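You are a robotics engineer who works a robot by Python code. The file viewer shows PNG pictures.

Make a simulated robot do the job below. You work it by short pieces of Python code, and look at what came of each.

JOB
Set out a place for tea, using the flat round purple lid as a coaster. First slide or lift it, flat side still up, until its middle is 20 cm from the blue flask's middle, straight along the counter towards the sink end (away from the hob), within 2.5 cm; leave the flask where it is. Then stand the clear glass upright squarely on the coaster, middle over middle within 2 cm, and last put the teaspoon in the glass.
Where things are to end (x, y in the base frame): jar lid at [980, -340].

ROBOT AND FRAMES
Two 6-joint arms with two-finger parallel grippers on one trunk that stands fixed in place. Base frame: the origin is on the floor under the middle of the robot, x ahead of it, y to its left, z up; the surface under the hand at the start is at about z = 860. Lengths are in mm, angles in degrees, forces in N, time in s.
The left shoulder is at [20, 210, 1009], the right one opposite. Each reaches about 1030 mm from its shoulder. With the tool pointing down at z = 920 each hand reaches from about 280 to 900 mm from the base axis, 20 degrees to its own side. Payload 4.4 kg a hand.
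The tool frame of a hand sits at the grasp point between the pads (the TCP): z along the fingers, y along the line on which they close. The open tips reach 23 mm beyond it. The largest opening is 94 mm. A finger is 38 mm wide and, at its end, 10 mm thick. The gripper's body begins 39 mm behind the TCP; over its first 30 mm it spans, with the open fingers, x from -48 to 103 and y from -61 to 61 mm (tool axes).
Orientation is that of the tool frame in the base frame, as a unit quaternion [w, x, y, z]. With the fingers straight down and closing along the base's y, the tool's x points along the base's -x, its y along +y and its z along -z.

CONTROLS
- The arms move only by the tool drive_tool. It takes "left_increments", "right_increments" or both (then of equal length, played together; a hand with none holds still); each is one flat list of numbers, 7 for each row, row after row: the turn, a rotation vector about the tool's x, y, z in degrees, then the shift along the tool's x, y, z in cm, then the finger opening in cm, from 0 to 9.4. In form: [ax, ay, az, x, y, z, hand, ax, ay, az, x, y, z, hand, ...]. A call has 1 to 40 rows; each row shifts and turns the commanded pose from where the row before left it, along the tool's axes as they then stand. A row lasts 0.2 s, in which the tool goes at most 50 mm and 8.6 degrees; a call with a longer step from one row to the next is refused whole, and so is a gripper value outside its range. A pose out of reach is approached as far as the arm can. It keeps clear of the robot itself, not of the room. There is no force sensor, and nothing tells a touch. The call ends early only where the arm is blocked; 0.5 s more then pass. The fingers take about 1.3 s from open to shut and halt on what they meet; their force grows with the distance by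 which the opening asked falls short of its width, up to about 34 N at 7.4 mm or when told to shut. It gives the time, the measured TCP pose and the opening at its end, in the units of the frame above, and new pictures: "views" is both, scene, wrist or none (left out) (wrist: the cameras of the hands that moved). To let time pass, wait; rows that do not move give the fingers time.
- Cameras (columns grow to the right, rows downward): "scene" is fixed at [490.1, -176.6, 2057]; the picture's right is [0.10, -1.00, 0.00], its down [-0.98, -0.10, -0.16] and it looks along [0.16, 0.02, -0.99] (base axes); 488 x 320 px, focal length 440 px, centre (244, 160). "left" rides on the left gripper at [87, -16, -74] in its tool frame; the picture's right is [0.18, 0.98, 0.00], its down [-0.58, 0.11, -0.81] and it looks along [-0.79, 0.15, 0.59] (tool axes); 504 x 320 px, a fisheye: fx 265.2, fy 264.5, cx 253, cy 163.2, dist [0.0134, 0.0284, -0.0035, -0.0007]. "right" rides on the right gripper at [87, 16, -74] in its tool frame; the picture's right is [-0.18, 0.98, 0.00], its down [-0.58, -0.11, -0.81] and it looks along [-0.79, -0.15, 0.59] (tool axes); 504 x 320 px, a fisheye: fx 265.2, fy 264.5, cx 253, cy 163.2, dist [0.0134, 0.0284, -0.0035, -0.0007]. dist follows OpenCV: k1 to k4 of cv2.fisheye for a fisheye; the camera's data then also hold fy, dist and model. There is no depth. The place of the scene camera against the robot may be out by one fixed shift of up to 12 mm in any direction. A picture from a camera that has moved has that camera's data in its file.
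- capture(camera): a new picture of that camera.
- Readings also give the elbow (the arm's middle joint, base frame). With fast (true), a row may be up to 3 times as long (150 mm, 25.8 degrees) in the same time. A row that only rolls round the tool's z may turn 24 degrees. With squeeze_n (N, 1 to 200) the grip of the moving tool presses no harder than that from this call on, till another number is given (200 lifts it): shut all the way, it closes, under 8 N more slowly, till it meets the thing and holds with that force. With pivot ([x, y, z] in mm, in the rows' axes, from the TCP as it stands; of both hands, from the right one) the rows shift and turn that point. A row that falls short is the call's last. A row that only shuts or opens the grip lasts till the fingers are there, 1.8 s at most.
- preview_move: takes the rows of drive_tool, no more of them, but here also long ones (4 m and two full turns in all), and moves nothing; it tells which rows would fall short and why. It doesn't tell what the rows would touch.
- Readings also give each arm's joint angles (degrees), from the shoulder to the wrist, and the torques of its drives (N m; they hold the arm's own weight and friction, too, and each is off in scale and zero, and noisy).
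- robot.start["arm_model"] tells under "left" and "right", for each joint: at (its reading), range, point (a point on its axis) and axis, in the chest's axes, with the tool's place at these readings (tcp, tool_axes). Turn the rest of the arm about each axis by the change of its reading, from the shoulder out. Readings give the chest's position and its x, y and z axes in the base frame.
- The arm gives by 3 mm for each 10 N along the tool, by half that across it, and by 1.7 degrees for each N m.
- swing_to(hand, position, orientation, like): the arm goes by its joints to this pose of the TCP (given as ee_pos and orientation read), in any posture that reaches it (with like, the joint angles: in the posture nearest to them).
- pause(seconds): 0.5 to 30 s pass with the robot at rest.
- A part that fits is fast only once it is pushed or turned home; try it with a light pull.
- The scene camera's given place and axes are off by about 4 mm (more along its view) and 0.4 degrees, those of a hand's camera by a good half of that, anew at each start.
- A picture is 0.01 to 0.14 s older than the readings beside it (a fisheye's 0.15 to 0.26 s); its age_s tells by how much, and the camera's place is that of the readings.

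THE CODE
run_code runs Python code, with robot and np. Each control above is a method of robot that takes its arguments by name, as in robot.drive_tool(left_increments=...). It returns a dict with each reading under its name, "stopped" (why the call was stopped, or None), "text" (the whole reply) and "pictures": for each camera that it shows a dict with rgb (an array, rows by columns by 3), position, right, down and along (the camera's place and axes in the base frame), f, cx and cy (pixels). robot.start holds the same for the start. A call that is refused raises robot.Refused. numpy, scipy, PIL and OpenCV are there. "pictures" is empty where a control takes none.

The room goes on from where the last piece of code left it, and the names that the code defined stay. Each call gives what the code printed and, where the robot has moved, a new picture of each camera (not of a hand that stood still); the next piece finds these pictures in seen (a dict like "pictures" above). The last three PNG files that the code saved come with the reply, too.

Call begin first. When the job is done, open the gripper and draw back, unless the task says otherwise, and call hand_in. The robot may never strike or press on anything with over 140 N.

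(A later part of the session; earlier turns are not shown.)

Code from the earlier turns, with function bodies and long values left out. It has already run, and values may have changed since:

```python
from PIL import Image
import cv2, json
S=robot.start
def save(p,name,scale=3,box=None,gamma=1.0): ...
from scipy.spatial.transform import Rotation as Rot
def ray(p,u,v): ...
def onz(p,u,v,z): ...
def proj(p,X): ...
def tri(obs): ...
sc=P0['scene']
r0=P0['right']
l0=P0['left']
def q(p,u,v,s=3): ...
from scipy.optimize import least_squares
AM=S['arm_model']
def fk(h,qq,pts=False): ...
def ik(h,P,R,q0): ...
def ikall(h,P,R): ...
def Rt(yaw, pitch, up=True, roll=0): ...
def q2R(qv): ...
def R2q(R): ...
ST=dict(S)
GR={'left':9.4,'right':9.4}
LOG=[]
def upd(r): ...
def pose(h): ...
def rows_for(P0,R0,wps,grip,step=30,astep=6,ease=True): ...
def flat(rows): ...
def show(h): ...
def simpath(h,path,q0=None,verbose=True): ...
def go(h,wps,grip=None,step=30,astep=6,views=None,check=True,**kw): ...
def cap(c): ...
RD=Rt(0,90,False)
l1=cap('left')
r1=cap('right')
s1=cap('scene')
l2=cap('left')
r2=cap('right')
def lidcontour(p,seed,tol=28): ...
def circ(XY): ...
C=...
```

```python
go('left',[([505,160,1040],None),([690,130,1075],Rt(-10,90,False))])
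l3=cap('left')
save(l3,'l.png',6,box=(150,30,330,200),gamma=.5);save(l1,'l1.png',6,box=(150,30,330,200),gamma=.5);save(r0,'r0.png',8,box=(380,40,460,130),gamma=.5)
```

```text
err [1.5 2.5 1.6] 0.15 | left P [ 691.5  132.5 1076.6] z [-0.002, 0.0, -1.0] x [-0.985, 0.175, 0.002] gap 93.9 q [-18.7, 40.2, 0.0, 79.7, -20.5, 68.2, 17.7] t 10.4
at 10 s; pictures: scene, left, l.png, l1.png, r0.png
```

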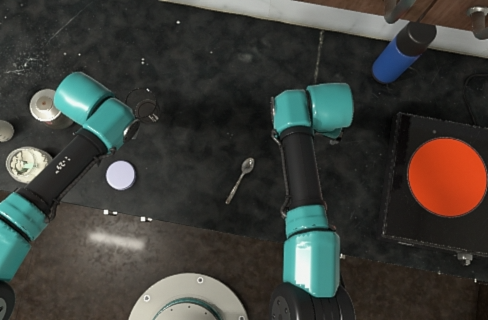

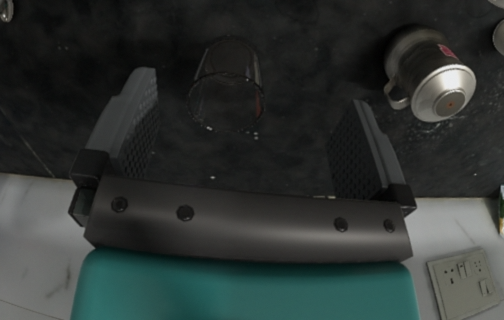

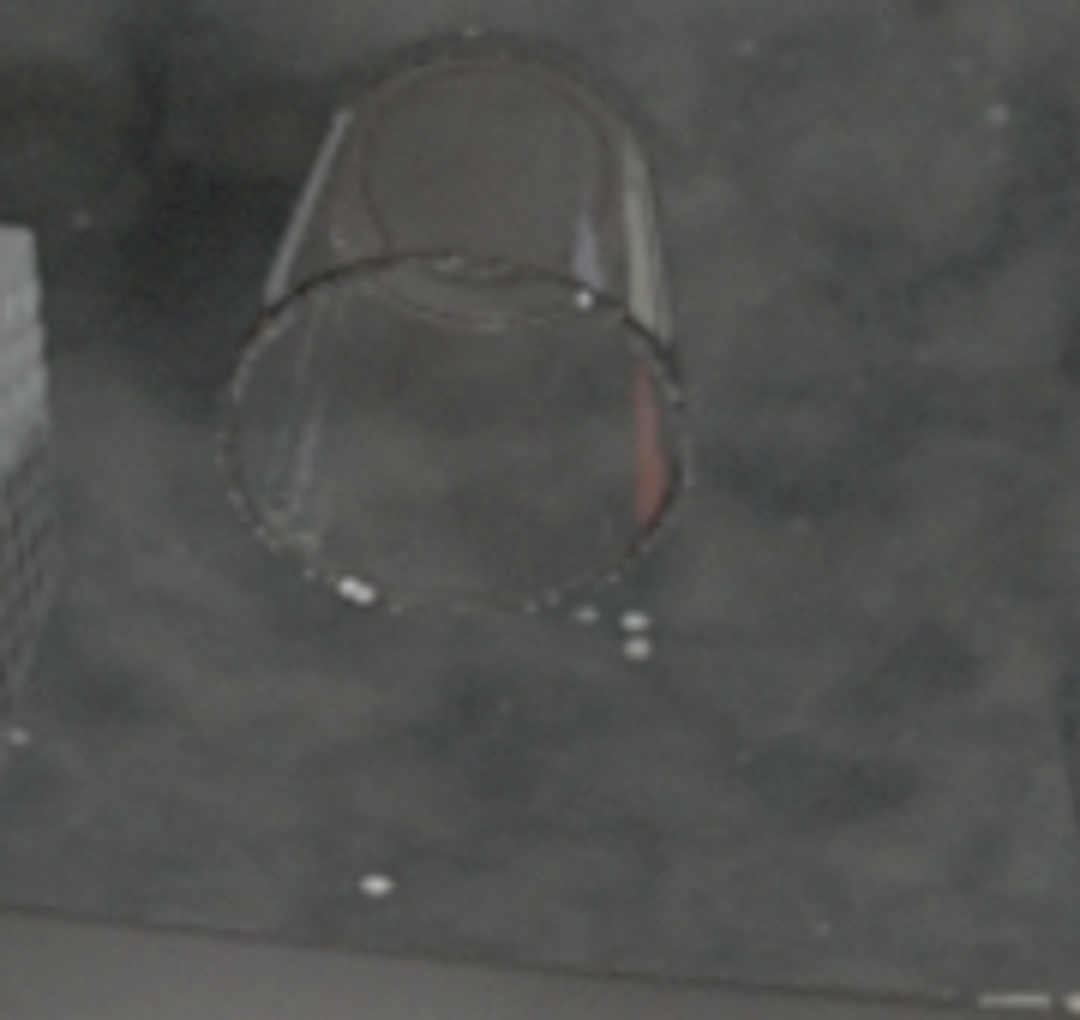

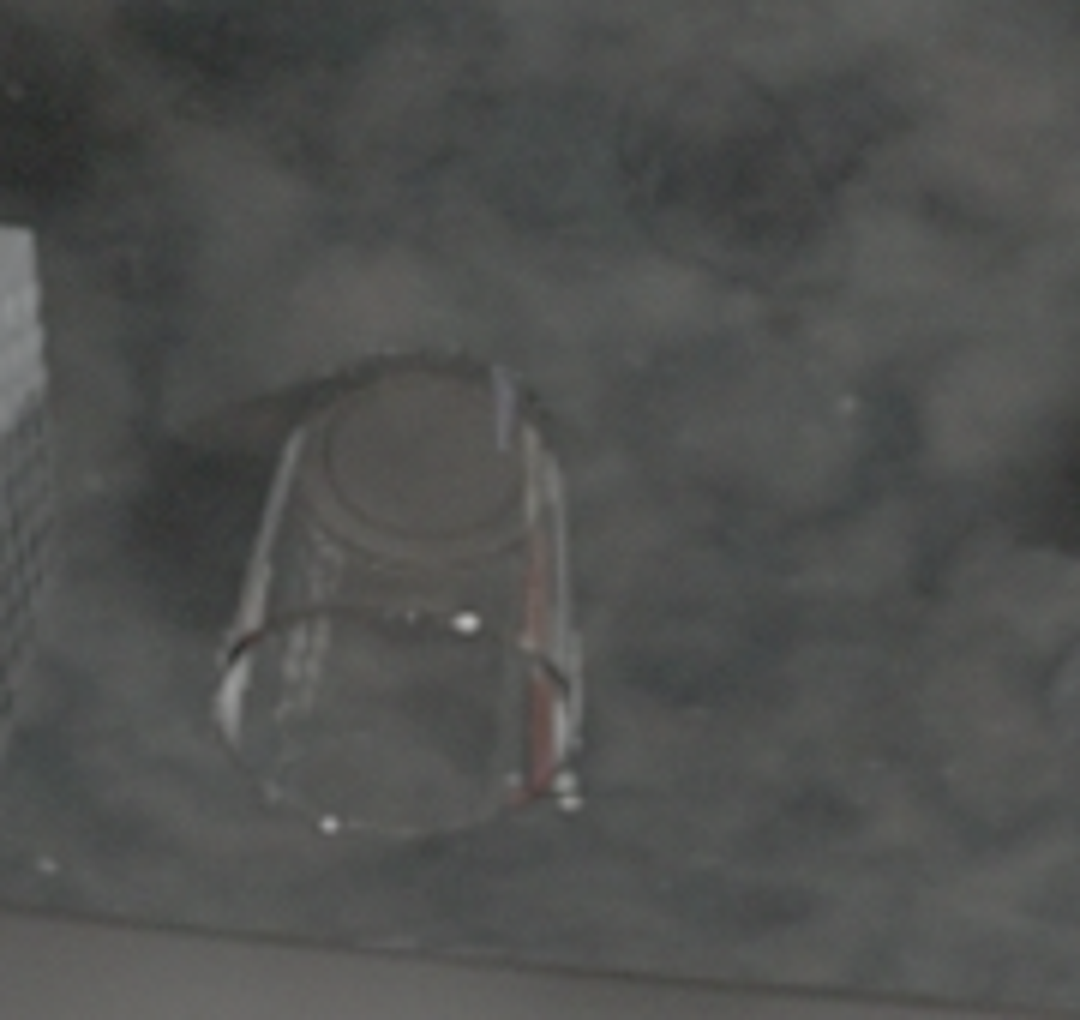

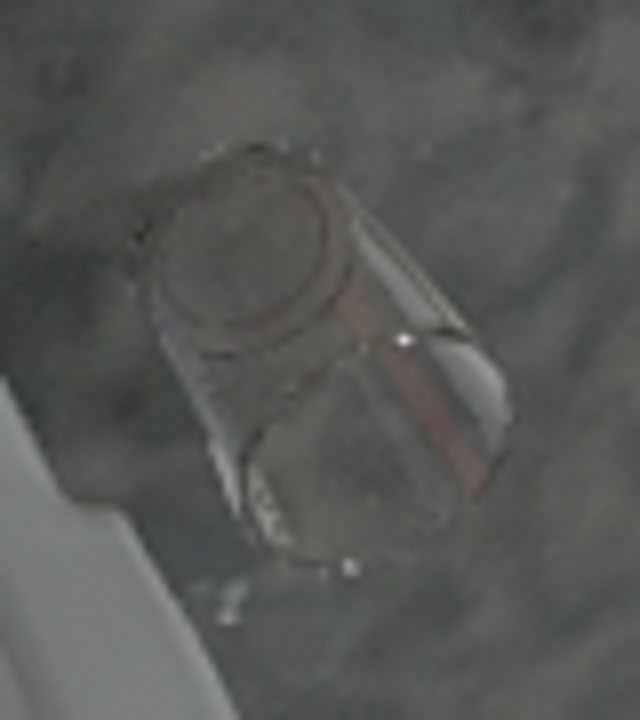

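```python
def un(pts,s,x0,y0): return [((u+.5)/s-.5+x0,(v+.5)/s-.5+y0) for u,v in pts]
RIM=[(l3,un([(228,440),(240,375),(290,297),(360,263),(450,254),(540,275),(620,315),(675,385),(685,460),(650,540),(535,604),(357,590),(275,540)],6,150,30)),
(l1,un([(222,710),(235,655),(310,612),(400,607),(467,622),(550,665),(577,730),(520,803),(420,832),(330,824),(265,785)],6,150,30)),
(r0,un([(243,480),(265,420),(330,368),(404,340),(465,337),(510,400),(490,470),(440,530),(350,568),(280,557)],8,380,40))]
def fitrim(RIM,x0):
    def f(x):
        return np.concatenate([[np.linalg.norm(onz(p,u,v,x[2])[:2]-x[:2])-x[3] for u,v in pts] for p,pts in RIM])
    s=least_squares(f,x0);return s.x,np.std(s.fun)
print(fitrim(RIM,[780,105,950,40]))
for z in (945,955,965):
  for p,pts in RIM: print(z,circ(np.array([onz(p,u,v,z)[:2] for u,v in pts])))
print('inner base',circ(np.array([onz(l3,u,v,868)[:2] for u,v in un([(365,165),(400,88),(480,62),(570,95),(607,170),(570,255),(480,283),(390,240)],6,150,30)])))
print('outer base',circ(np.array([onz(l3,u,v,860)[:2] for u,v in un([(345,112),(400,52),(475,32),(570,60),(630,130)],6,150,30)])))
print('specks',tri([(l3,*un([(376,885)],6,150,30)[0]),(r2,(1431+.5)/3-.5,(275+.5)/3-.5)]), tri([(l3,*un([(635,621)],6,150,30)[0]),(l1,*un([(566,781)],6,150,30)[0]),(r0,*un([(233,593)],8,380,40)[0])]))
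```

```text
(array([779. , 104.5, 948.4,  39.1]), np.float64(1.5040038258620416))
945 (array([780.8, 104.1]), np.float64(39.73763212567967), np.float64(0.6258921446906168))
945 (array([782.1, 103.2]), np.float64(39.69083964395733), np.float64(0.9076514646337217))
945 (array([784.9, 107.1]), np.float64(39.30015821284433), np.float64(0.8646454599588738))
955 (array([772.1, 105.4]), np.float64(37.79637017523371), np.float64(0.595316075091431))
955 (array([769.8, 105.3]), np.float64(37.880951835289), np.float64(0.8662628889548737))
955 (array([775.7,  99.4]), np.float64(38.259921097638916), np.float64(0.8417591322734967))
965 (array([763.4, 106.7]), np.float64(35.85510822477892), np.float64(0.5647400054922345))
965 (array([757.4, 107.4]), np.float64(36.07106402662927), np.float64(0.8248743132760413))
965 (array([766.5,  91.6]), np.float64(37.21968398242222), np.float64(0.8188728045881492))
inner base (array([773.4, 105. ]), np.float64(25.695288213609025), np.float64(0.7922991197350012))
outer base (array([775.4, 104.2]), np.float64(30.95868349330806), np.float64(0.2505648746447317))
specks (array([1098.7,   36.2,  789.4]), [29.7, 29.7]) (array([921. , 137.5, 855.5]), [0.8, 1.0, 1.6])
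at 10 s; pictures: none, as the robot has not moved
```

```python
CMD={}
Pm,Rm=pose('right');CMD['right']=(Pm.copy(),Rm.copy())
Pm,Rm=pose('left');CMD['left']=(Pm.copy(),Rm.copy())
def go(h,wps,grip=None,step=30,astep=6,views=None,check=True,quiet=False,**kw):
    if grip is not None: GR[h]=grip
    P,R=CMD[h];w2=[];Pl,Rl=P,R
    for w in wps:
        Pl=np.array(w[0],float) if w[0] is not None else Pl;Rl=w[1] if w[1] is not None else Rl;w2.append((Pl,Rl))
    rows,path=rows_for(P,R,w2,GR[h],step,astep)
    if check:
        qq,mx,me=simpath(h,path,verbose=False)
        if mx>25 or me>3:
            print('NOT MOVED: sim',qq,mx,me);return None
    ok=True
    for i in range(0,len(rows),40):
        a={h+'_increments':flat(rows[i:i+40])};a.update(kw)
        if views and i+40>=len(rows): a['views']=views
        r=upd(robot.drive_tool(**a))
        if r['stopped']: print(r['text']);ok=False;break
    P,R=pose(h)
    CMD[h]=w2[-1] if ok else (P,R)
    print('err',P-w2[-1][0],np.round(np.degrees(Rot.from_matrix(R@w2[-1][1].T).as_rotvec()),2).tolist(),end=' | ')
    if quiet: print(P,ST[h+'_finger_gap'],ST[h+'_joint torques'])
    else: show(h)
    return r
def grip(h,g,**kw):
    GR[h]=g
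    r=upd(robot.drive_tool(**{h+'_increments':[0,0,0,0,0,0,g]*2},**kw));print('gap',ST[h+'_finger_gap'],pose(h)[0]);return r
go('left',[([560,250,1200],None),([380,420,1200],Rt(20,90,False))])
# finger outline in tool frame
P,R=pose('right')
def tool_on_y(p,P,R,u,v,y):
    o,d=ray(p,u,v);o=R.T@(o-P);d=R.T@d;return o+d*(y-o[1])/d[1]
for u,v in [(1057,222),(1048,270),(1038,385),(1042,410),(1070,520),(1085,575),(1170,510)]:
    print(tool_on_y(r2,P,R,(u+.5)/3-.5,(v+.5)/3-.5,47))
for u,v in [(450,313),(470,345),(530,430),(534,460),(520,530),(500,625),(360,590)]:
    print(tool_on_y(r2,P,R,(u+.5)/3-.5,(v+.5)/3-.5,-47))
P,R=CMD['right']
wps=[(np.array([600,-200,1120.]),Rt(60,90,False)),(np.array([600,-150,1120.]),Rt(-30,90,True)),(np.array([600,-100,1080.]),Rt(-15,42,True))]
rows,path=rows_for(P,R,wps,9.4);simpath('right',path)
wps=[(np.array([600,-200,1120.]),Rt(-90,90,False)),(np.array([600,-150,1120.]),Rt(10,90,True)),(np.array([600,-100,1080.]),Rt(-15,42,True))]
rows,path=rows_for(P,R,wps,9.4);simpath('right',path)
```

```text
err [-2.5 -3.  -2.1] [-0.39, -0.42, 0.15] | left P [ 377.5  417.  1197.9] z [0.007, -0.007, -1.0] x [-0.939, -0.344, -0.005] gap 93.9 q [0.9, -6.8, 0.0, 115.0, -20.5, 72.2, 25.5] t 14.6
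[15.8 47.  23.8]
[ 4.4 47.  26.3]
[-21.8  47.   25.4]
[-24.1  47.   21.3]
[-25.6  47.   -2. ]
[-24.8  47.  -13. ]
[ 15.1  47.  -27.8]
[ 18.7 -47.   19.6]
[ 11.2 -47.   19.9]
[-13.6 -47.   22.2]
[-17.4 -47.   17.9]
[-17.6 -47.    2.3]
[-16.9 -47.  -16.8]
[ 18.  -47.  -29.8]
sim end [ -21.3   24.2    0.   128.7 -107.8   42.5  -55.2] maxstep 12.8 maxerr 0.0
sim end [-22.9  26.    0.  106.7  96.3 -41.4  94.4] maxstep 101.8 maxerr 173.5
at 15 s; pictures: scene, left
```

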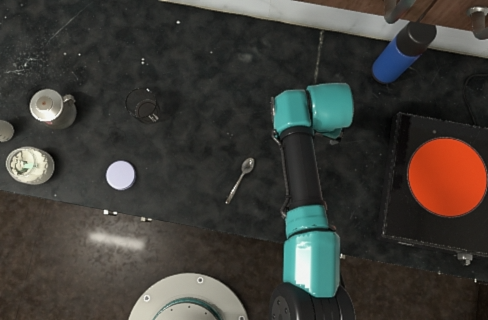

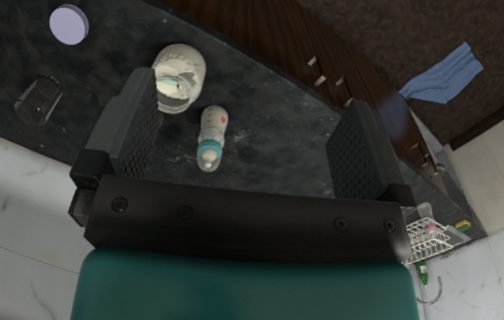

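```python
go('right',[([600,-200,1120.],Rt(60,90,False)),([600,-150,1120.],Rt(-30,90,True))],astep=8)
go('right',[([620,-80,1080.],Rt(-5,42,True))])
RL=Rt(10,42,True)
P,R=CMD['right']
wps=[(np.array([594,151,1000.]),RL),(np.array([594,151,890.]),RL)]
rows,path=rows_for(P,R,wps,9.4);qq,_,_=simpath('right',path)
print(fk('right',qq,True)[2])
wps=[(np.array([594,151,960.]),RL),(np.array([640,-100,960.]),Rt(-10,42)),(np.array([800,-280,940.]),Rt(-22,42)),(np.array([978,-340,920.]),Rt(-22,42)),(np.array([978,-340,890.]),Rt(-22,42))]
rows,path=rows_for(*path[-1],wps,9.4);qq,_,_=simpath('right',path,qq)
print(fk('right',qq,True)[2])
```

```text
err [ 0.9 -1.3 -0.6] [-0.28, -0.16, -0.02] | right P [ 600.9 -151.3 1119.4] z [0.003, -0.005, -1.0] x [0.866, -0.5, 0.005] gap 94.0 q [-21.2, 27.3, 0.0, 95.8, -20.8, 66.0, -118.7] t 19.6
err [ 1.6 -3.2 -0.8] [-0.16, 0.16, 0.03] | right P [ 621.6  -83.2 1079.2] z [0.738, -0.066, -0.671] x [0.669, -0.056, 0.741] gap 94.0 q [-19.3, 25.4, 0.0, 125.9, -114.2, 34.7, -59.1] t 21.9
sim end [ -30.2   54.4    0.   117.9 -136.3   41.9  -34.4] maxstep 4.4 maxerr 0.0
[array([  20.7, -148. ,  840.8]), array([  20.7, -209.2, 1008.5]), array([ 119.2, -183.4, 1104.9]), array([ 369.9, -100.4, 1302.8]), array([ 418.9,  -35.4, 1207.4]), array([ 464.4,  128.2, 1008.4]), array([515.7, 137.2, 961.6])]
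sim end [   3.7   73.     0.    43.6  -70.9   28.2 -115.2] maxstep 14.2 maxerr 0.0
[array([  20.7, -148. ,  840.8]), array([  20.7, -209.2, 1008.5]), array([ 154.6, -231.3, 1044.2]), array([ 478.9, -270.1, 1090.2]), array([ 603., -272., 1072.]), array([ 856.1, -290.7, 1008.5]), array([ 904.3, -310.2,  961.6])]
at 22 s; pictures: scene, right
```

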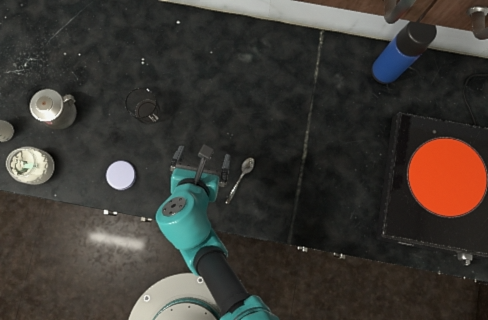

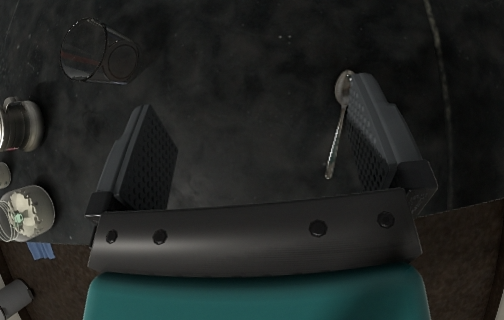

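```python
r3=seen['right']
go('right',[([594,151,1020.],RL),([594,151,950.],RL)])
r4=cap('right');save(r4,'r.png',3,gamma=.6)
u=proj(r4,[594,151,874])[0];print(u)
cs=lidcontour(r4,u)
for z in (868,874,880): print(z,circ(np.array([onz(r4,u,v,z)[:2] for u,v in cs])))
```

```text
err [ 0.4 -2.9  0.5] [-0.15, 0.26, -0.13] | right P [594.4 148.1 950.5] z [0.729, 0.126, -0.673] x [0.663, 0.117, 0.74] gap 94.0 q [-32.4, 48.5, 0.0, 118.2, -128.5, 38.3, -41.5] t 25.2
[262.6 140.3]
868 (array([591.5, 152.8]), np.float64(38.258555960304825), np.float64(0.23269881231253473))
874 (array([591.8, 152.2]), np.float64(37.078343437105865), np.float64(0.22552044278108505))
880 (array([592. , 151.6]), np.float64(35.89813091390237), np.float64(0.2183420732496348))
at 25 s; pictures: scene, right, r.png
```

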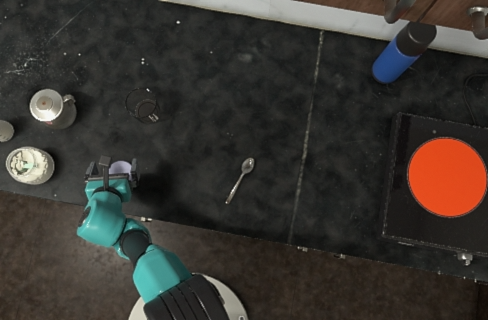

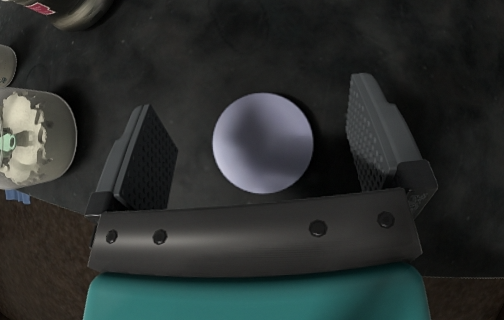

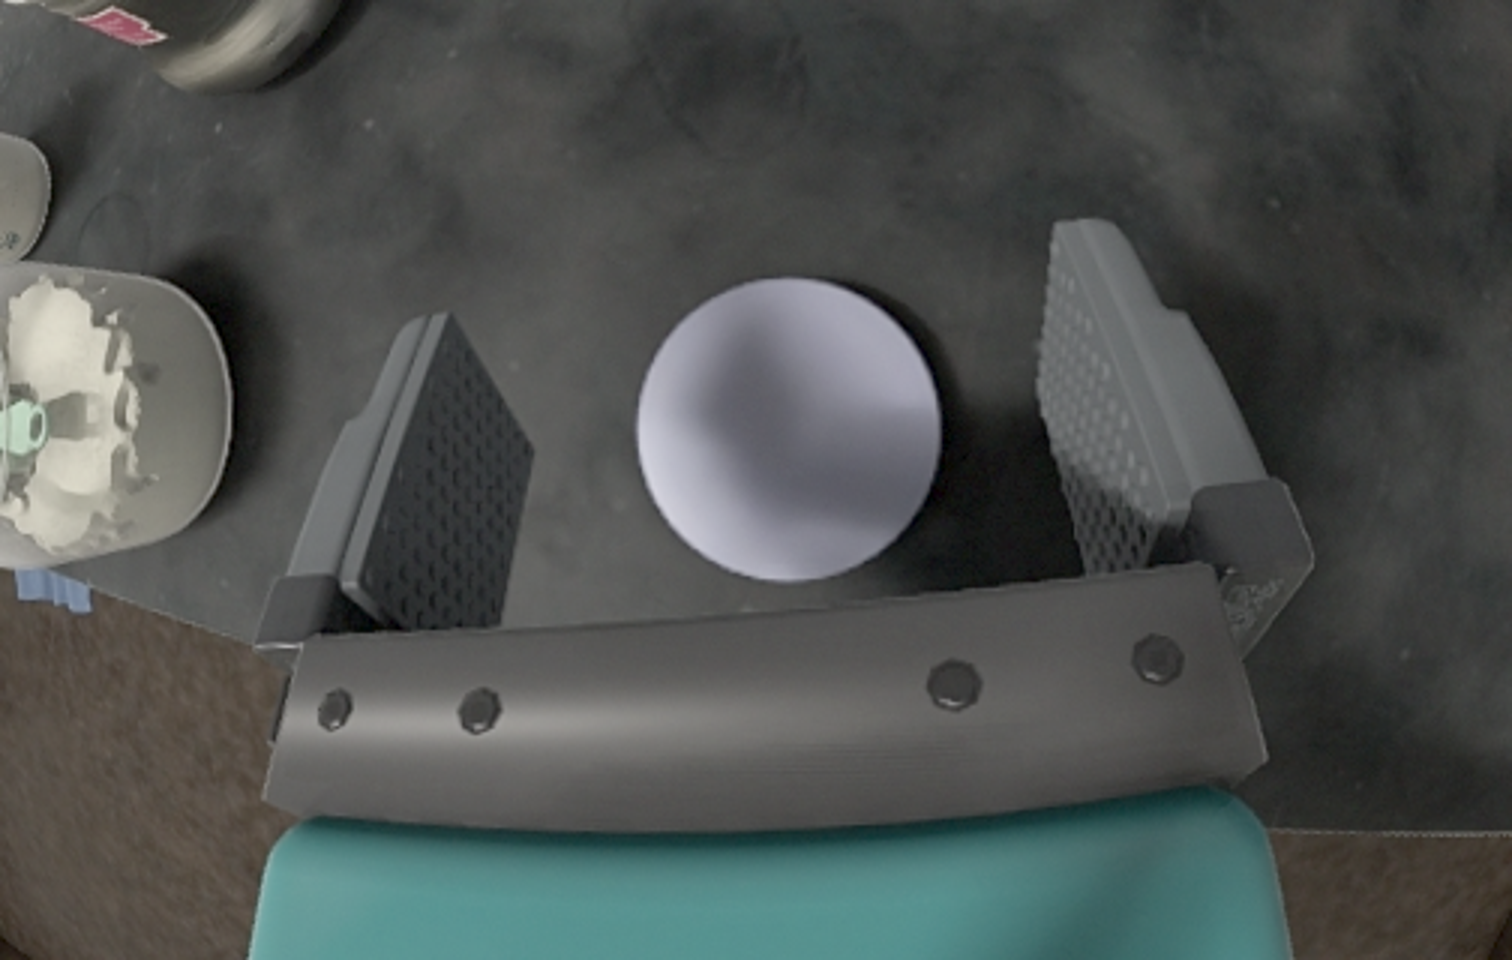

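```python
P,R=CMD['right'];CMD['right']=(P+[.9,-2.4,-.3],Rot.from_rotvec(np.radians([-.2,.1,-.05])).as_matrix()@R)
go('right',[([588.5,150.5,905.],RL)],step=15,quiet=True)
for z in (898,895,893,891):
    go('right',[([588.5,150.5,z],RL)],quiet=True)
r5=cap('right');save(r5,'r.png',3,gamma=.6)
u=proj(r5,[592,151,874])[0]
cs=lidcontour(r5,u)
for z in (868,874,880): print(z,circ(np.array([onz(r5,u,v,z)[:2] for u,v in cs])))
```

```text
err [-0.5  0.2  0. ] [-0.09, 0.27, 0.02] | [588.  150.7 905. ] 94.0 [-10.25, -26.73, 0.04, -6.67, -0.23, 0.88, 0.16]
err [-1.3 -0.1 -0.4] [-0.19, 0.26, -0.03] | [587.2 150.4 897.6] 94.0 [-10.21, -27.86, -0.17, -7.08, -0.23, 0.83, 0.2]
err [-0.3  1.6  0.4] [-0.15, 0.26, -0.13] | [588.2 152.1 895.4] 94.0 [-10.38, -28.42, 0.04, -6.78, -0.25, 0.74, 0.16]
err [0.4 1.1 0.5] [-0.09, 0.27, 0.02] | [588.9 151.6 893.5] 94.0 [-10.47, -27.57, 0.07, -6.94, -0.25, 0.83, 0.17]
err [0.8 0.6 0. ] [-0.09, 0.27, 0.02] | [589.3 151.1 891. ] 94.0 [-10.66, -27.75, 0.37, -7.09, -0.22, 0.85, 0.12]
868 (array([602. , 151.3]), np.float64(31.418862534928085), np.float64(4.229551822887671))
874 (array([601.7, 150.5]), np.float64(30.026593884931305), np.float64(4.042127074458108))
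880 (array([601.4, 149.8]), np.float64(28.634325234940633), np.float64(3.854702326028532))
at 29 s; pictures: scene, right, r.png
```

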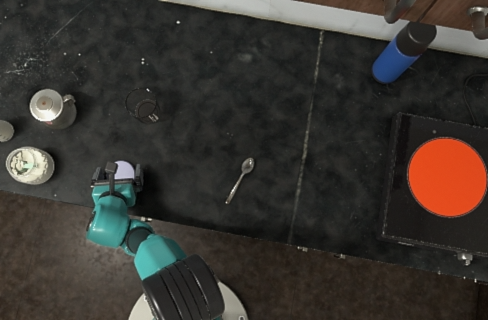

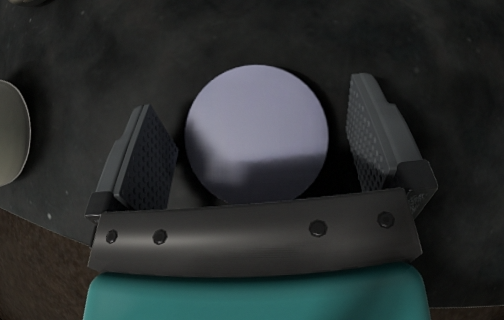

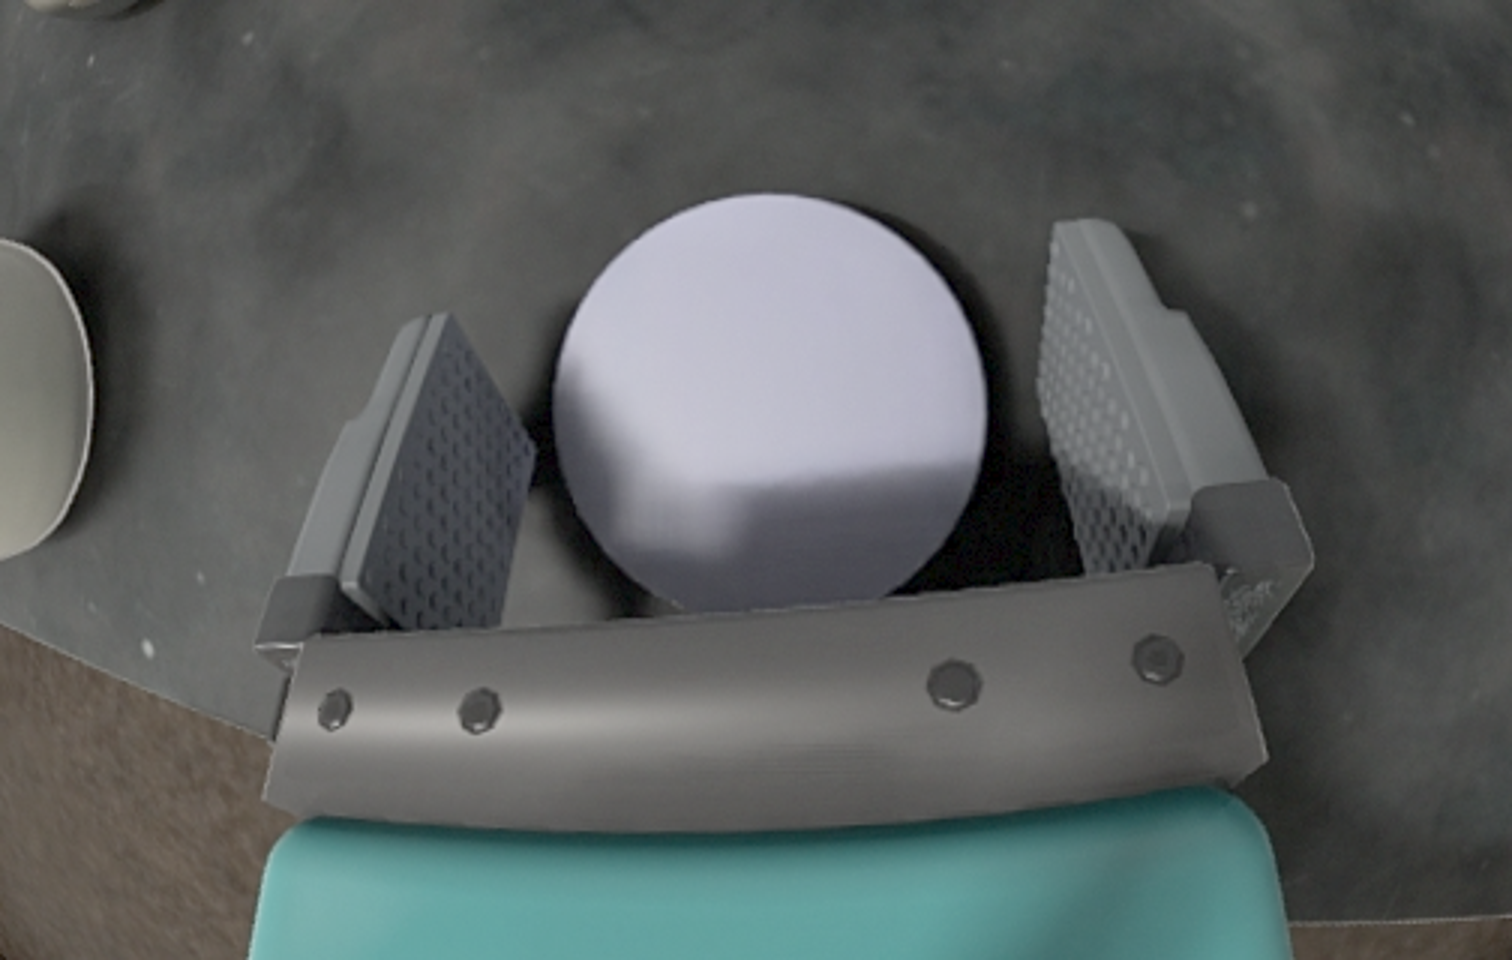

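```python
t0=np.array(ST['right_joint torques'])
for z in (889.5,888,886.5,885):
    go('right',[([588.5,151.5,z],RL)],quiet=True)
    t=np.array(ST['right_joint torques'])
    if t[1]-t0[1]>1.8 or t[5]-t0[5]<-0.35: print('touch',z);break
```

```text
err [-0.5 -0.1 -0.5] [-0.09, 0.27, 0.02] | [588.  151.4 889. ] 94.0 [-10.53, -27.53, 0.24, -6.8, -0.19, 0.75, 0.11]
err [-0.6 -0.1  0.9] [-0.09, 0.27, 0.02] | [587.9 151.4 888.9] 93.9 [-9.4, -24.28, 0.08, -5.25, -0.06, 0.26, 0.19]
touch 888
at 30 s; pictures: scene
```

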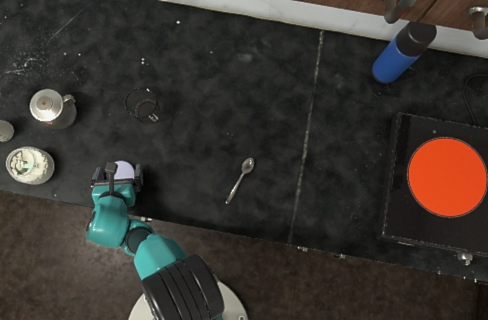

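```python
go('right',[([588.5,151.5,890.5],RL)],quiet=True)
grip('right',0,squeeze_n=15)
r6=cap('right')
go('right',[([588.5,151.5,930],RL)],step=12,quiet=True)
r7=cap('right');save(r6,'r6.png',2,gamma=.6);save(r7,'r7.png',2,gamma=.6)
```

```text
err [-1.1  0.4 -1.9] [-0.09, 0.27, 0.02] | [587.4 151.9 888.6] 94.0 [-11.07, -28.1, 0.2, -7.14, -0.1, 0.69, 0.1]
gap 74.2 [587.4 151.9 888.6]
err [-1.   1.9 -0.6] [-0.03, 0.27, 0.17] | [587.5 153.4 929.4] 74.2 [-10.3, -27.02, 0.18, -7.9, -0.19, 0.76, 0.14]
at 33 s; pictures: scene, right, r6.png, r7.png
```

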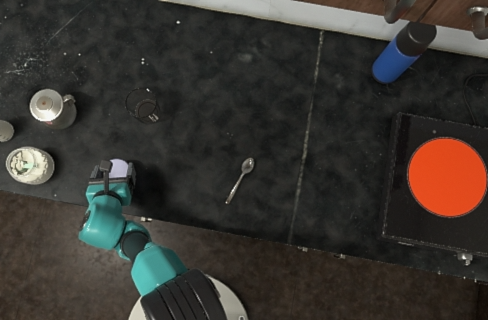

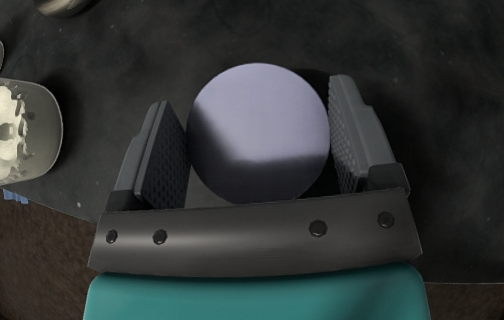

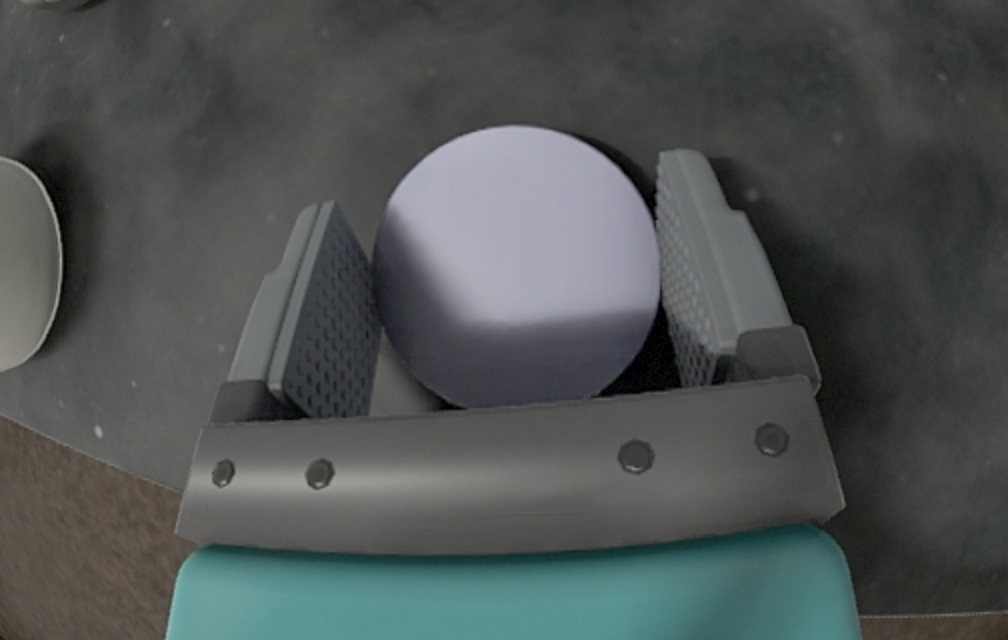

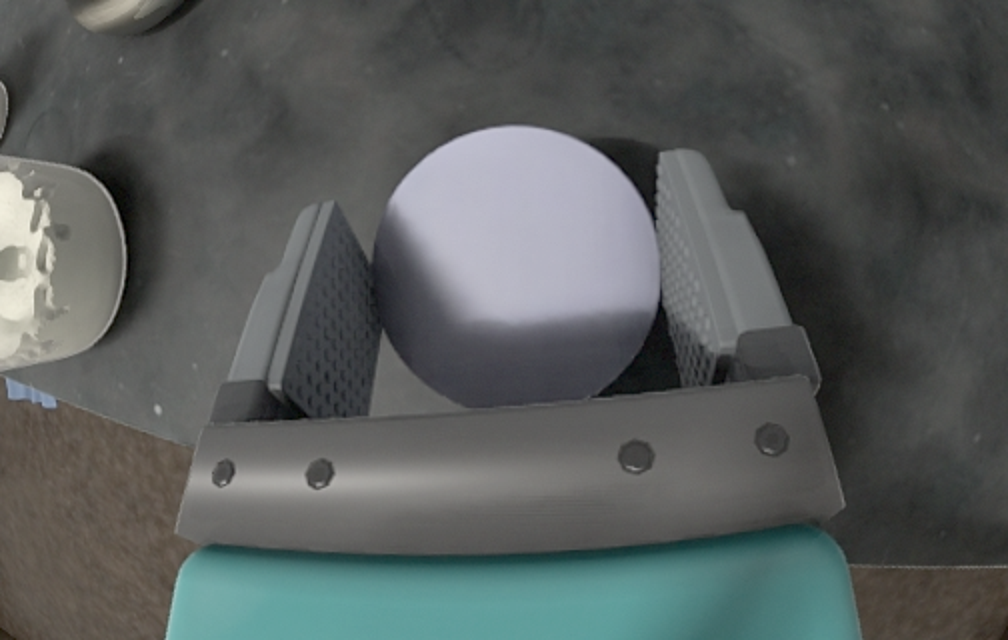

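```python
RT=Rt(-22,42)
go('right',[([590,140,955],RL),([630,-100,955],Rt(-10,42)),([800,-280,950],RT)],step=25)
go('right',[([930,-325,925],RT),([975.5,-338.5,912],RT)],step=15)
r8=cap('right');save(r8,'r.png',3,gamma=.6)
```

```text
err [-0.1 -0.4 -1. ] [0.09, -0.09, 0.22] | right P [ 799.9 -280.4  949. ] z [0.691, -0.275, -0.669] x [0.62, -0.249, 0.744] gap 74.2 q [3.3, 44.7, 0.0, 99.6, -121.3, 31.5, -58.1] t 38.6
err [-0.4 -0.3 -1.5] [0.15, -0.1, 0.37] | right P [ 975.1 -338.8  910.5] z [0.692, -0.272, -0.669] x [0.621, -0.249, 0.744] gap 74.2 q [3.1, 70.8, 0.0, 45.6, -70.5, 28.4, -115.4] t 42.3
at 42 s; pictures: scene, right, r.png
```

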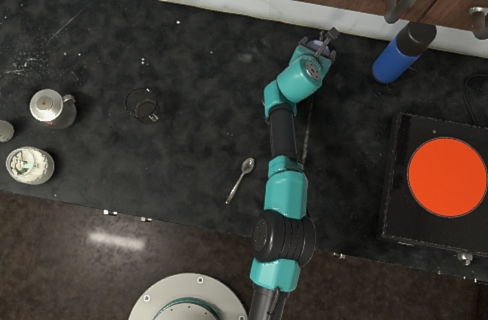

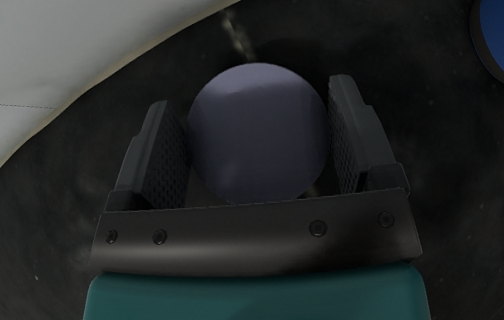

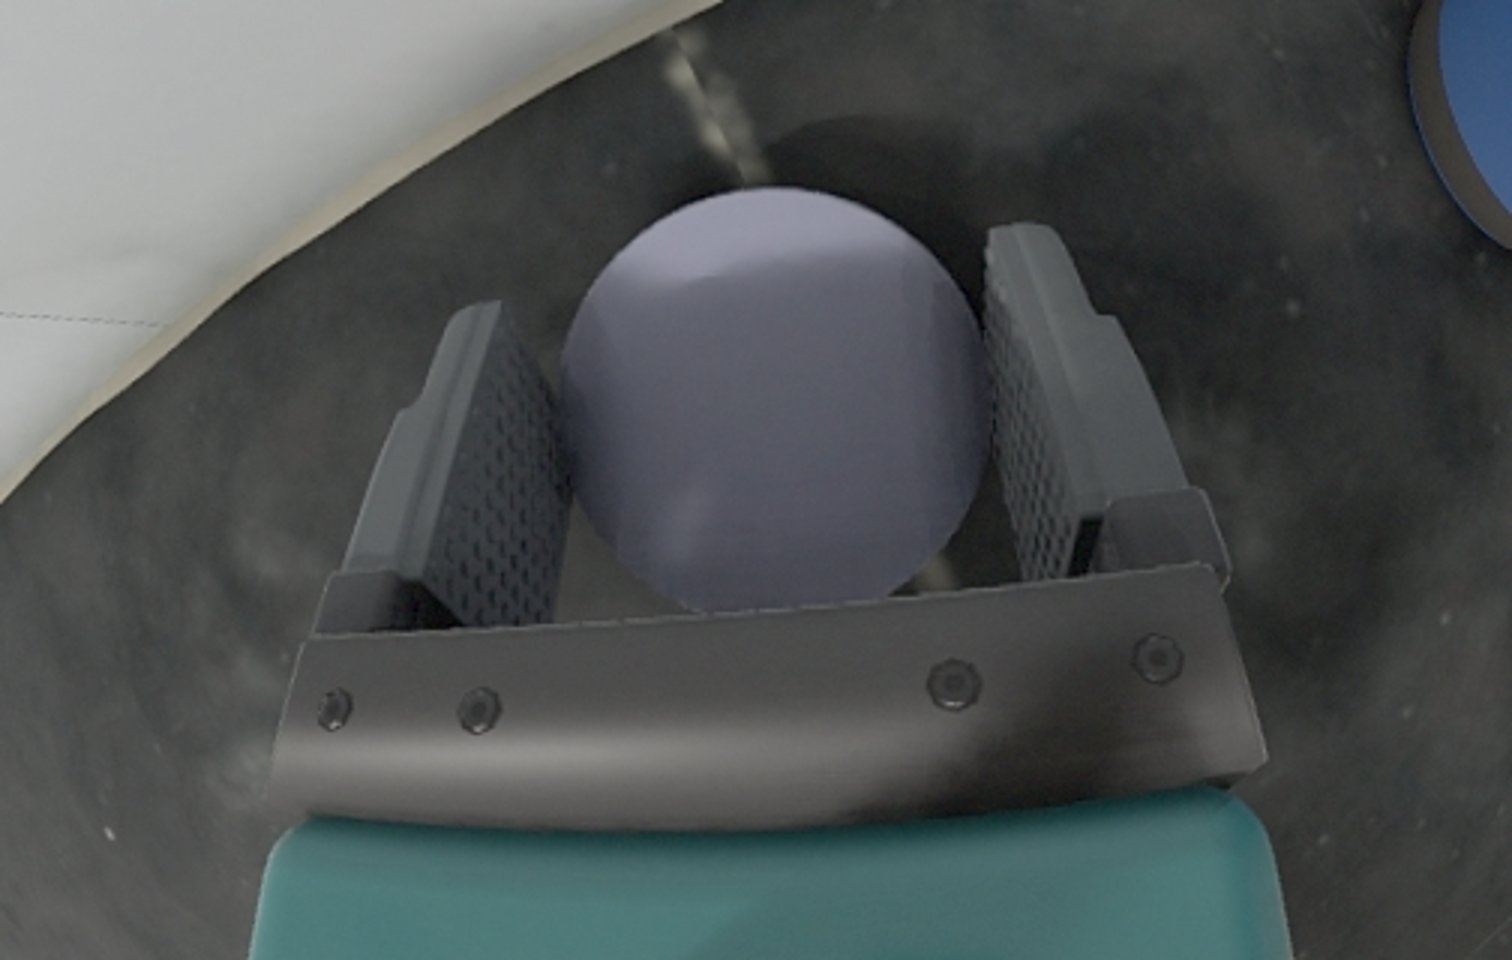

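```python
pts=np.array([onz(*q(r8,u,v),862)[:2] for u,v in [(1422,3),(1410,50),(1410,100),(1425,155),(1462,215),(1505,248)]]);print(circ(pts),np.linalg.norm(pts-[961.8,-542.1],axis=1))
go('right',[([976,-339.5,896],RT)],step=8,quiet=True)
t0=np.array(ST['right_joint torques'])
for z in (893,891.5,890.5,889.5):
    go('right',[([976,-339.5,z],RT)],quiet=True)
    t=np.array(ST['right_joint torques'])
    if t[1]-t0[1]>2.5: print('touch',z);break
```

```text
(array([ 959.9, -539. ]), np.float64(36.74760024979529), np.float64(0.5160699466043093)) [36.7 36.8 38.7 40.2 40.8 40. ]
err [0.5 0.7 0.1] [0.05, -0.08, 0.32] | [ 976.5 -338.8  896.1] 74.2 [-16.29, -39.58, 0.22, -11.78, -0.92, -0.38, 0.09]
err [ 0.4  0.9 -2. ] [0.15, -0.1, 0.37] | [ 976.4 -338.6  891. ] 74.2 [-16.84, -39.49, 0.07, -12.58, -0.98, -0.21, 0.14]
err [ 0.5 -0.4 -1. ] [0.09, -0.09, 0.22] | [ 976.5 -339.9  890.5] 74.2 [-16.37, -38.95, 0.07, -11.61, -0.7, -0.09, 0.03]
err [ 0.   1.1 -0.6] [0.05, -0.08, 0.32] | [ 976.  -338.4  889.9] 74.2 [-15.95, -36.84, -0.34, -10.97, -0.8, -0.25, 0.21]
touch 890.5
at 45 s; pictures: scene, right
```

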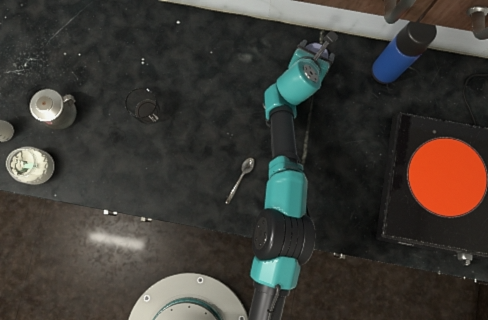

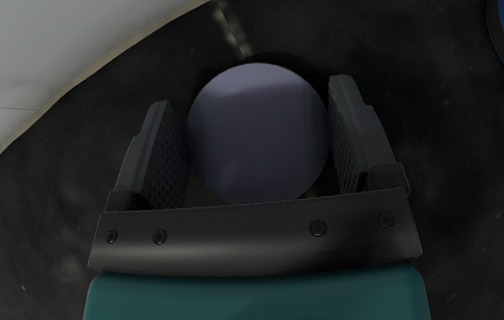

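```python
grip('right',9.4)
go('right',[([976,-339.5,915],RT),([965,-335,960],RT)],step=12)
r9=cap('right');save(r9,'r.png',3,gamma=.6)
u=proj(r9,[980,-340,874])[0];print(u)
cs=lidcontour(r9,u)
for z in (874,): print(z,circ(np.array([onz(r9,u,v,z)[:2] for u,v in cs])))
```

```text
gap 94.1 [ 975.9 -338.7  889.2]
err [-0.4  1.7 -0.3] [0.05, -0.08, 0.32] | right P [ 964.6 -333.3  959.7] z [0.691, -0.274, -0.668] x [0.621, -0.248, 0.744] gap 94.1 q [1.5, 65.8, 0.0, 49.6, -69.1, 30.1, -116.3] t 48.3
[265.4 120.6]
874 (array([ 977.4, -340.6]), np.float64(36.28729719736355), np.float64(2.9803659637138233))
at 48 s; pictures: scene, right, r.png
```

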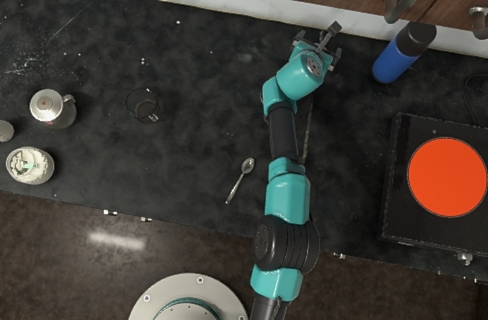

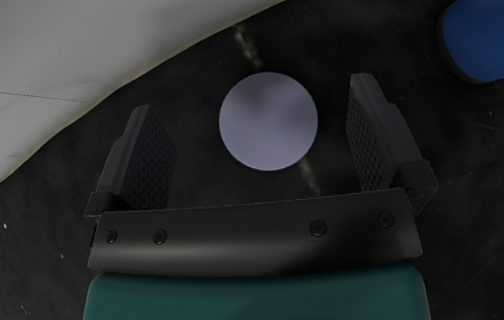

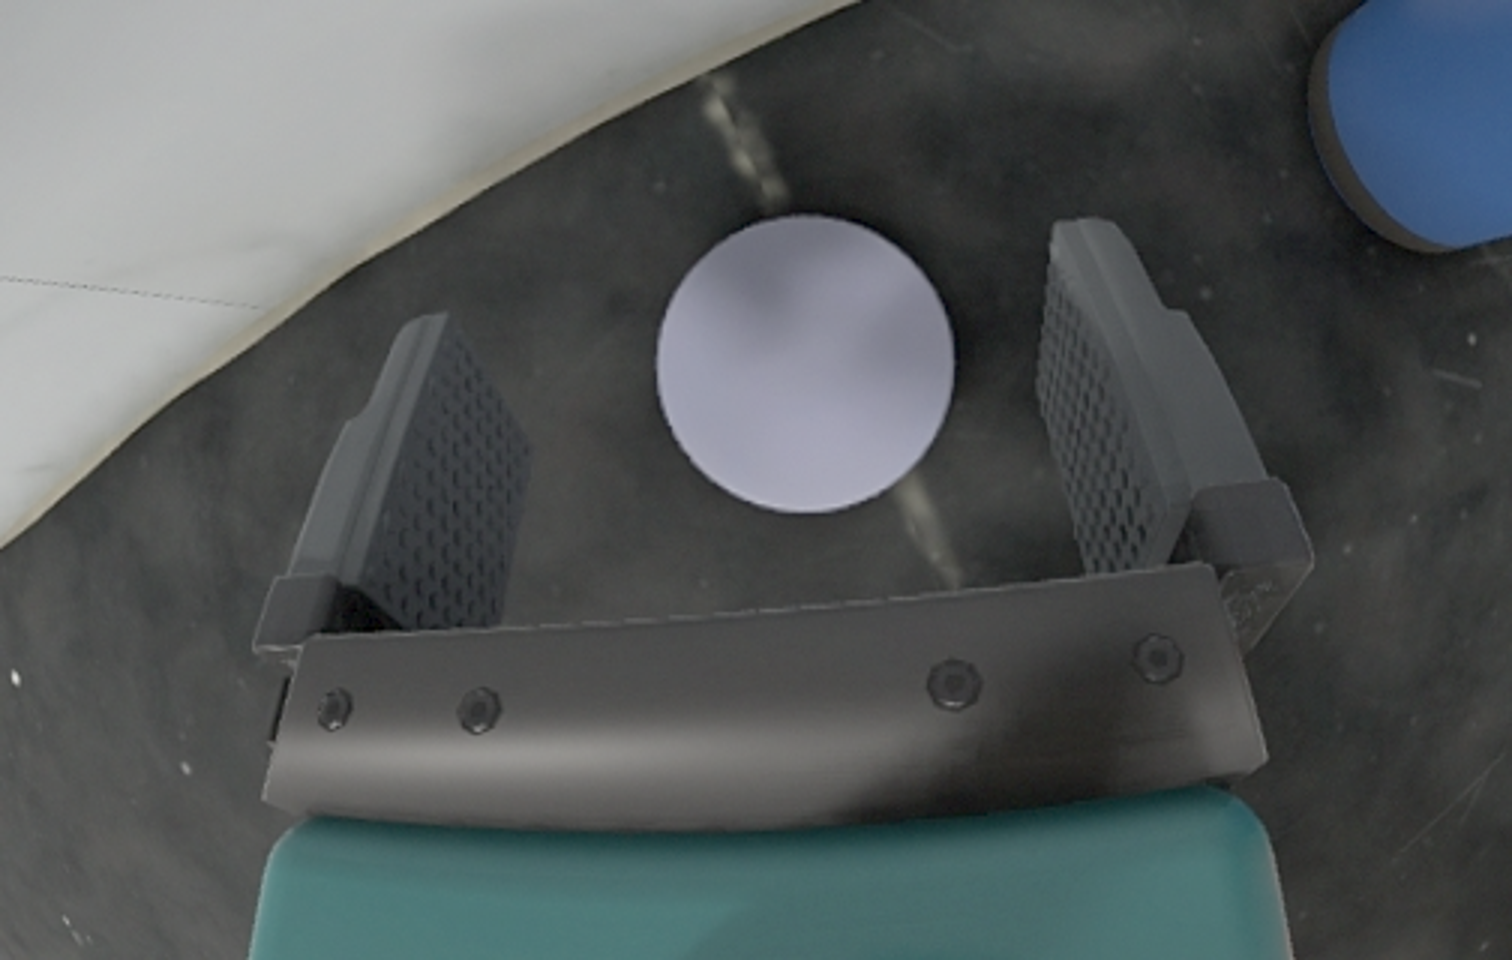

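```python
pts=np.array([onz(*q(r9,u,v),874)[:2] for u,v in [(657,363),(806,213),(955,363),(806,513),(700,258),(912,470)]]);print('lid',circ(pts))
pts=np.array([onz(*q(r9,u,v),862)[:2] for u,v in [(1330,35),(1310,85),(1313,135),(1340,195),(1385,240),(1430,252)]]);print('flask',circ(pts))
def axes_at(h,qq):
    m=AM[h];R=np.eye(3);out=[]
    for i in range(7):
        a=np.array(m['axis'][i]);out.append(R@a)
        if np.linalg.norm(a)<.5: continue
        R=R@Rot.from_rotvec(a/np.linalg.norm(a)*np.radians(qq[i]-m['at'][i])).as_matrix()
    return out
def wristlow(h,qq):
    P,R,pts=fk(h,qq,True);a=axes_at(h,qq)[5];c=pts[5]
    s=1 if h=='right' else -1
    lo=min((c+a*t*s)[2]-48*np.sqrt(1-a[2]**2) for t in (-45,122))
    return round(lo),c+a*s*70
print('lid place',wristlow('right',[3.7,73,0,43.6,-70.9,28.2,-115.2]))
go('right',[([850,-290,1020],RT)],step=20)
RG=Rt(5,35);RG2=Rt(-22,35)
P,R=CMD['right']
wps=[([720,-50,1030],Rt(-5,35)),([690,97,1000],RG),([768,104,936],RG),([768,104,990],RG),([800,-250,990],RG2),([970,-337,975],RG2),([970,-337,951],RG2)]
qq=ST['right_joint angles']
for w in wps:
    rows,path=rows_for(P,R,[w],9.4);qq,_,_=simpath('right',path,qq);P,R=path[-1];print('   ',w[0],wristlow('right',qq))
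```

```text
lid (array([ 979.3, -341.5]), np.float64(38.10523495585494), np.float64(0.18906566035083014))
flask (array([ 958.3, -542.3]), np.float64(38.01140155933908), np.float64(0.28538625895522973))
lid place (891, array([ 828. , -247.8,  961.1]))
err [ 1.1  1.2 -1.9] [-0.01, -0.07, 0.17] | right P [ 851.1 -288.8 1018.1] z [0.691, -0.276, -0.668] x [0.62, -0.249, 0.744] gap 94.1 q [-0.3, 45.2, 0.0, 87.5, -98.8, 29.8, -81.2] t 50.3
sim end [ -15.9   39.3    0.   112.2 -128.5   37.6  -49.3] maxstep 4.9 maxerr 0.0
    [720, -50, 1030] (1018, array([ 541.2,  -80.1, 1088. ]))
sim end [ -26.2   47.2    0.   109.2 -129.5   38.1  -46.4] maxstep 1.7 maxerr 0.0
    [690, 97, 1000] (990, array([ 520.8,   33.8, 1060. ]))
sim end [ -21.8   58.     0.    95.3 -131.9   34.7  -48.3] maxstep 3.7 maxerr 0.0
    [768, 104, 936] (925, array([597.7,  42.4, 994.7]))
sim end [ -23.9   53.9    0.    95.3 -124.4   33.   -55.2] maxstep 4.0 maxerr 0.0
    [768, 104, 990] (974, array([ 594.2,   48.7, 1044.4]))
sim end [   0.1   42.8    0.   101.1 -126.6   37.1  -52.3] maxstep 2.0 maxerr 0.0
    [800, -250, 990] (976, array([ 620.1, -223.4, 1046.1]))
sim end [  3.2  63.8   0.   54.9 -89.7  26.2 -97.3] maxstep 10.3 maxerr 0.0
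    [970, -337, 975] (949, array([ 802. , -259.5, 1019.7]))
sim end [  4.1  65.1   0.   55.7 -94.3  25.5 -92.7] maxstep 4.6 maxerr 0.0
    [970, -337, 951] (925, array([ 799.7, -264.5,  995.3]))
at 50 s; pictures: scene, right
```

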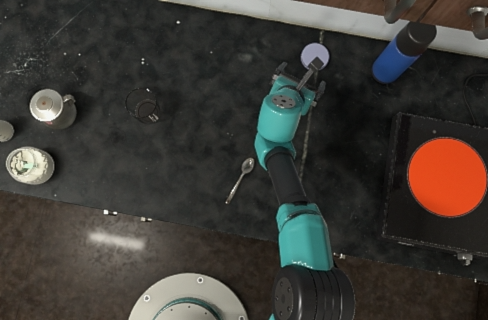

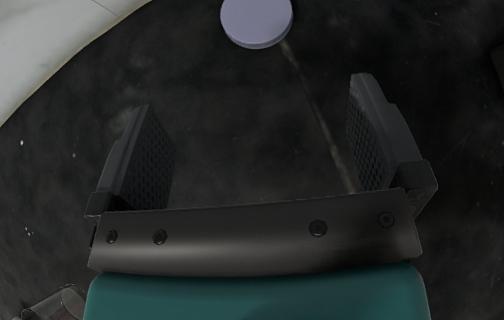

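```python
go('right',[([740,-80,1040],Rt(-5,35)),([750,102,1020],RG)],step=25)
r10=cap('right')
def overlay(p,curves,name,scale=3,box=None,gamma=.55):
    im=(255*(p['rgb']/255.0)**gamma).astype(np.uint8)
    im=cv2.resize(im,None,fx=scale,fy=scale,interpolation=cv2.INTER_CUBIC)
    for X in curves:
        for u,v in proj(p,X): cv2.circle(im,(int((u+.5)*scale),int((v+.5)*scale)),1,(255,255,0),-1)
    im=Image.fromarray(im)
    if box: im=im.crop([b*scale for b in box])
    im.save(name)
def ring(c,r,z,n=24):
    a=np.linspace(0,2*np.pi,n,endpoint=False);return np.c_[c[0]+r*np.cos(a),c[1]+r*np.sin(a),np.full(n,z)]
overlay(r10,[ring((778,104.5),39.3,949),ring((778,104.5),31,860)],'r.png',5,(150,10,380,210))
```

```text
err [ 1.2  1.9 -1.3] [-0.19, 0.01, 0.33] | right P [ 751.2  103.9 1018.7] z [0.815, 0.074, -0.574] x [0.571, 0.056, 0.819] gap 94.1 q [-25.5, 50.6, 0.0, 97.9, -121.3, 33.2, -57.4] t 54.7
at 55 s; pictures: scene, right, r.png
```

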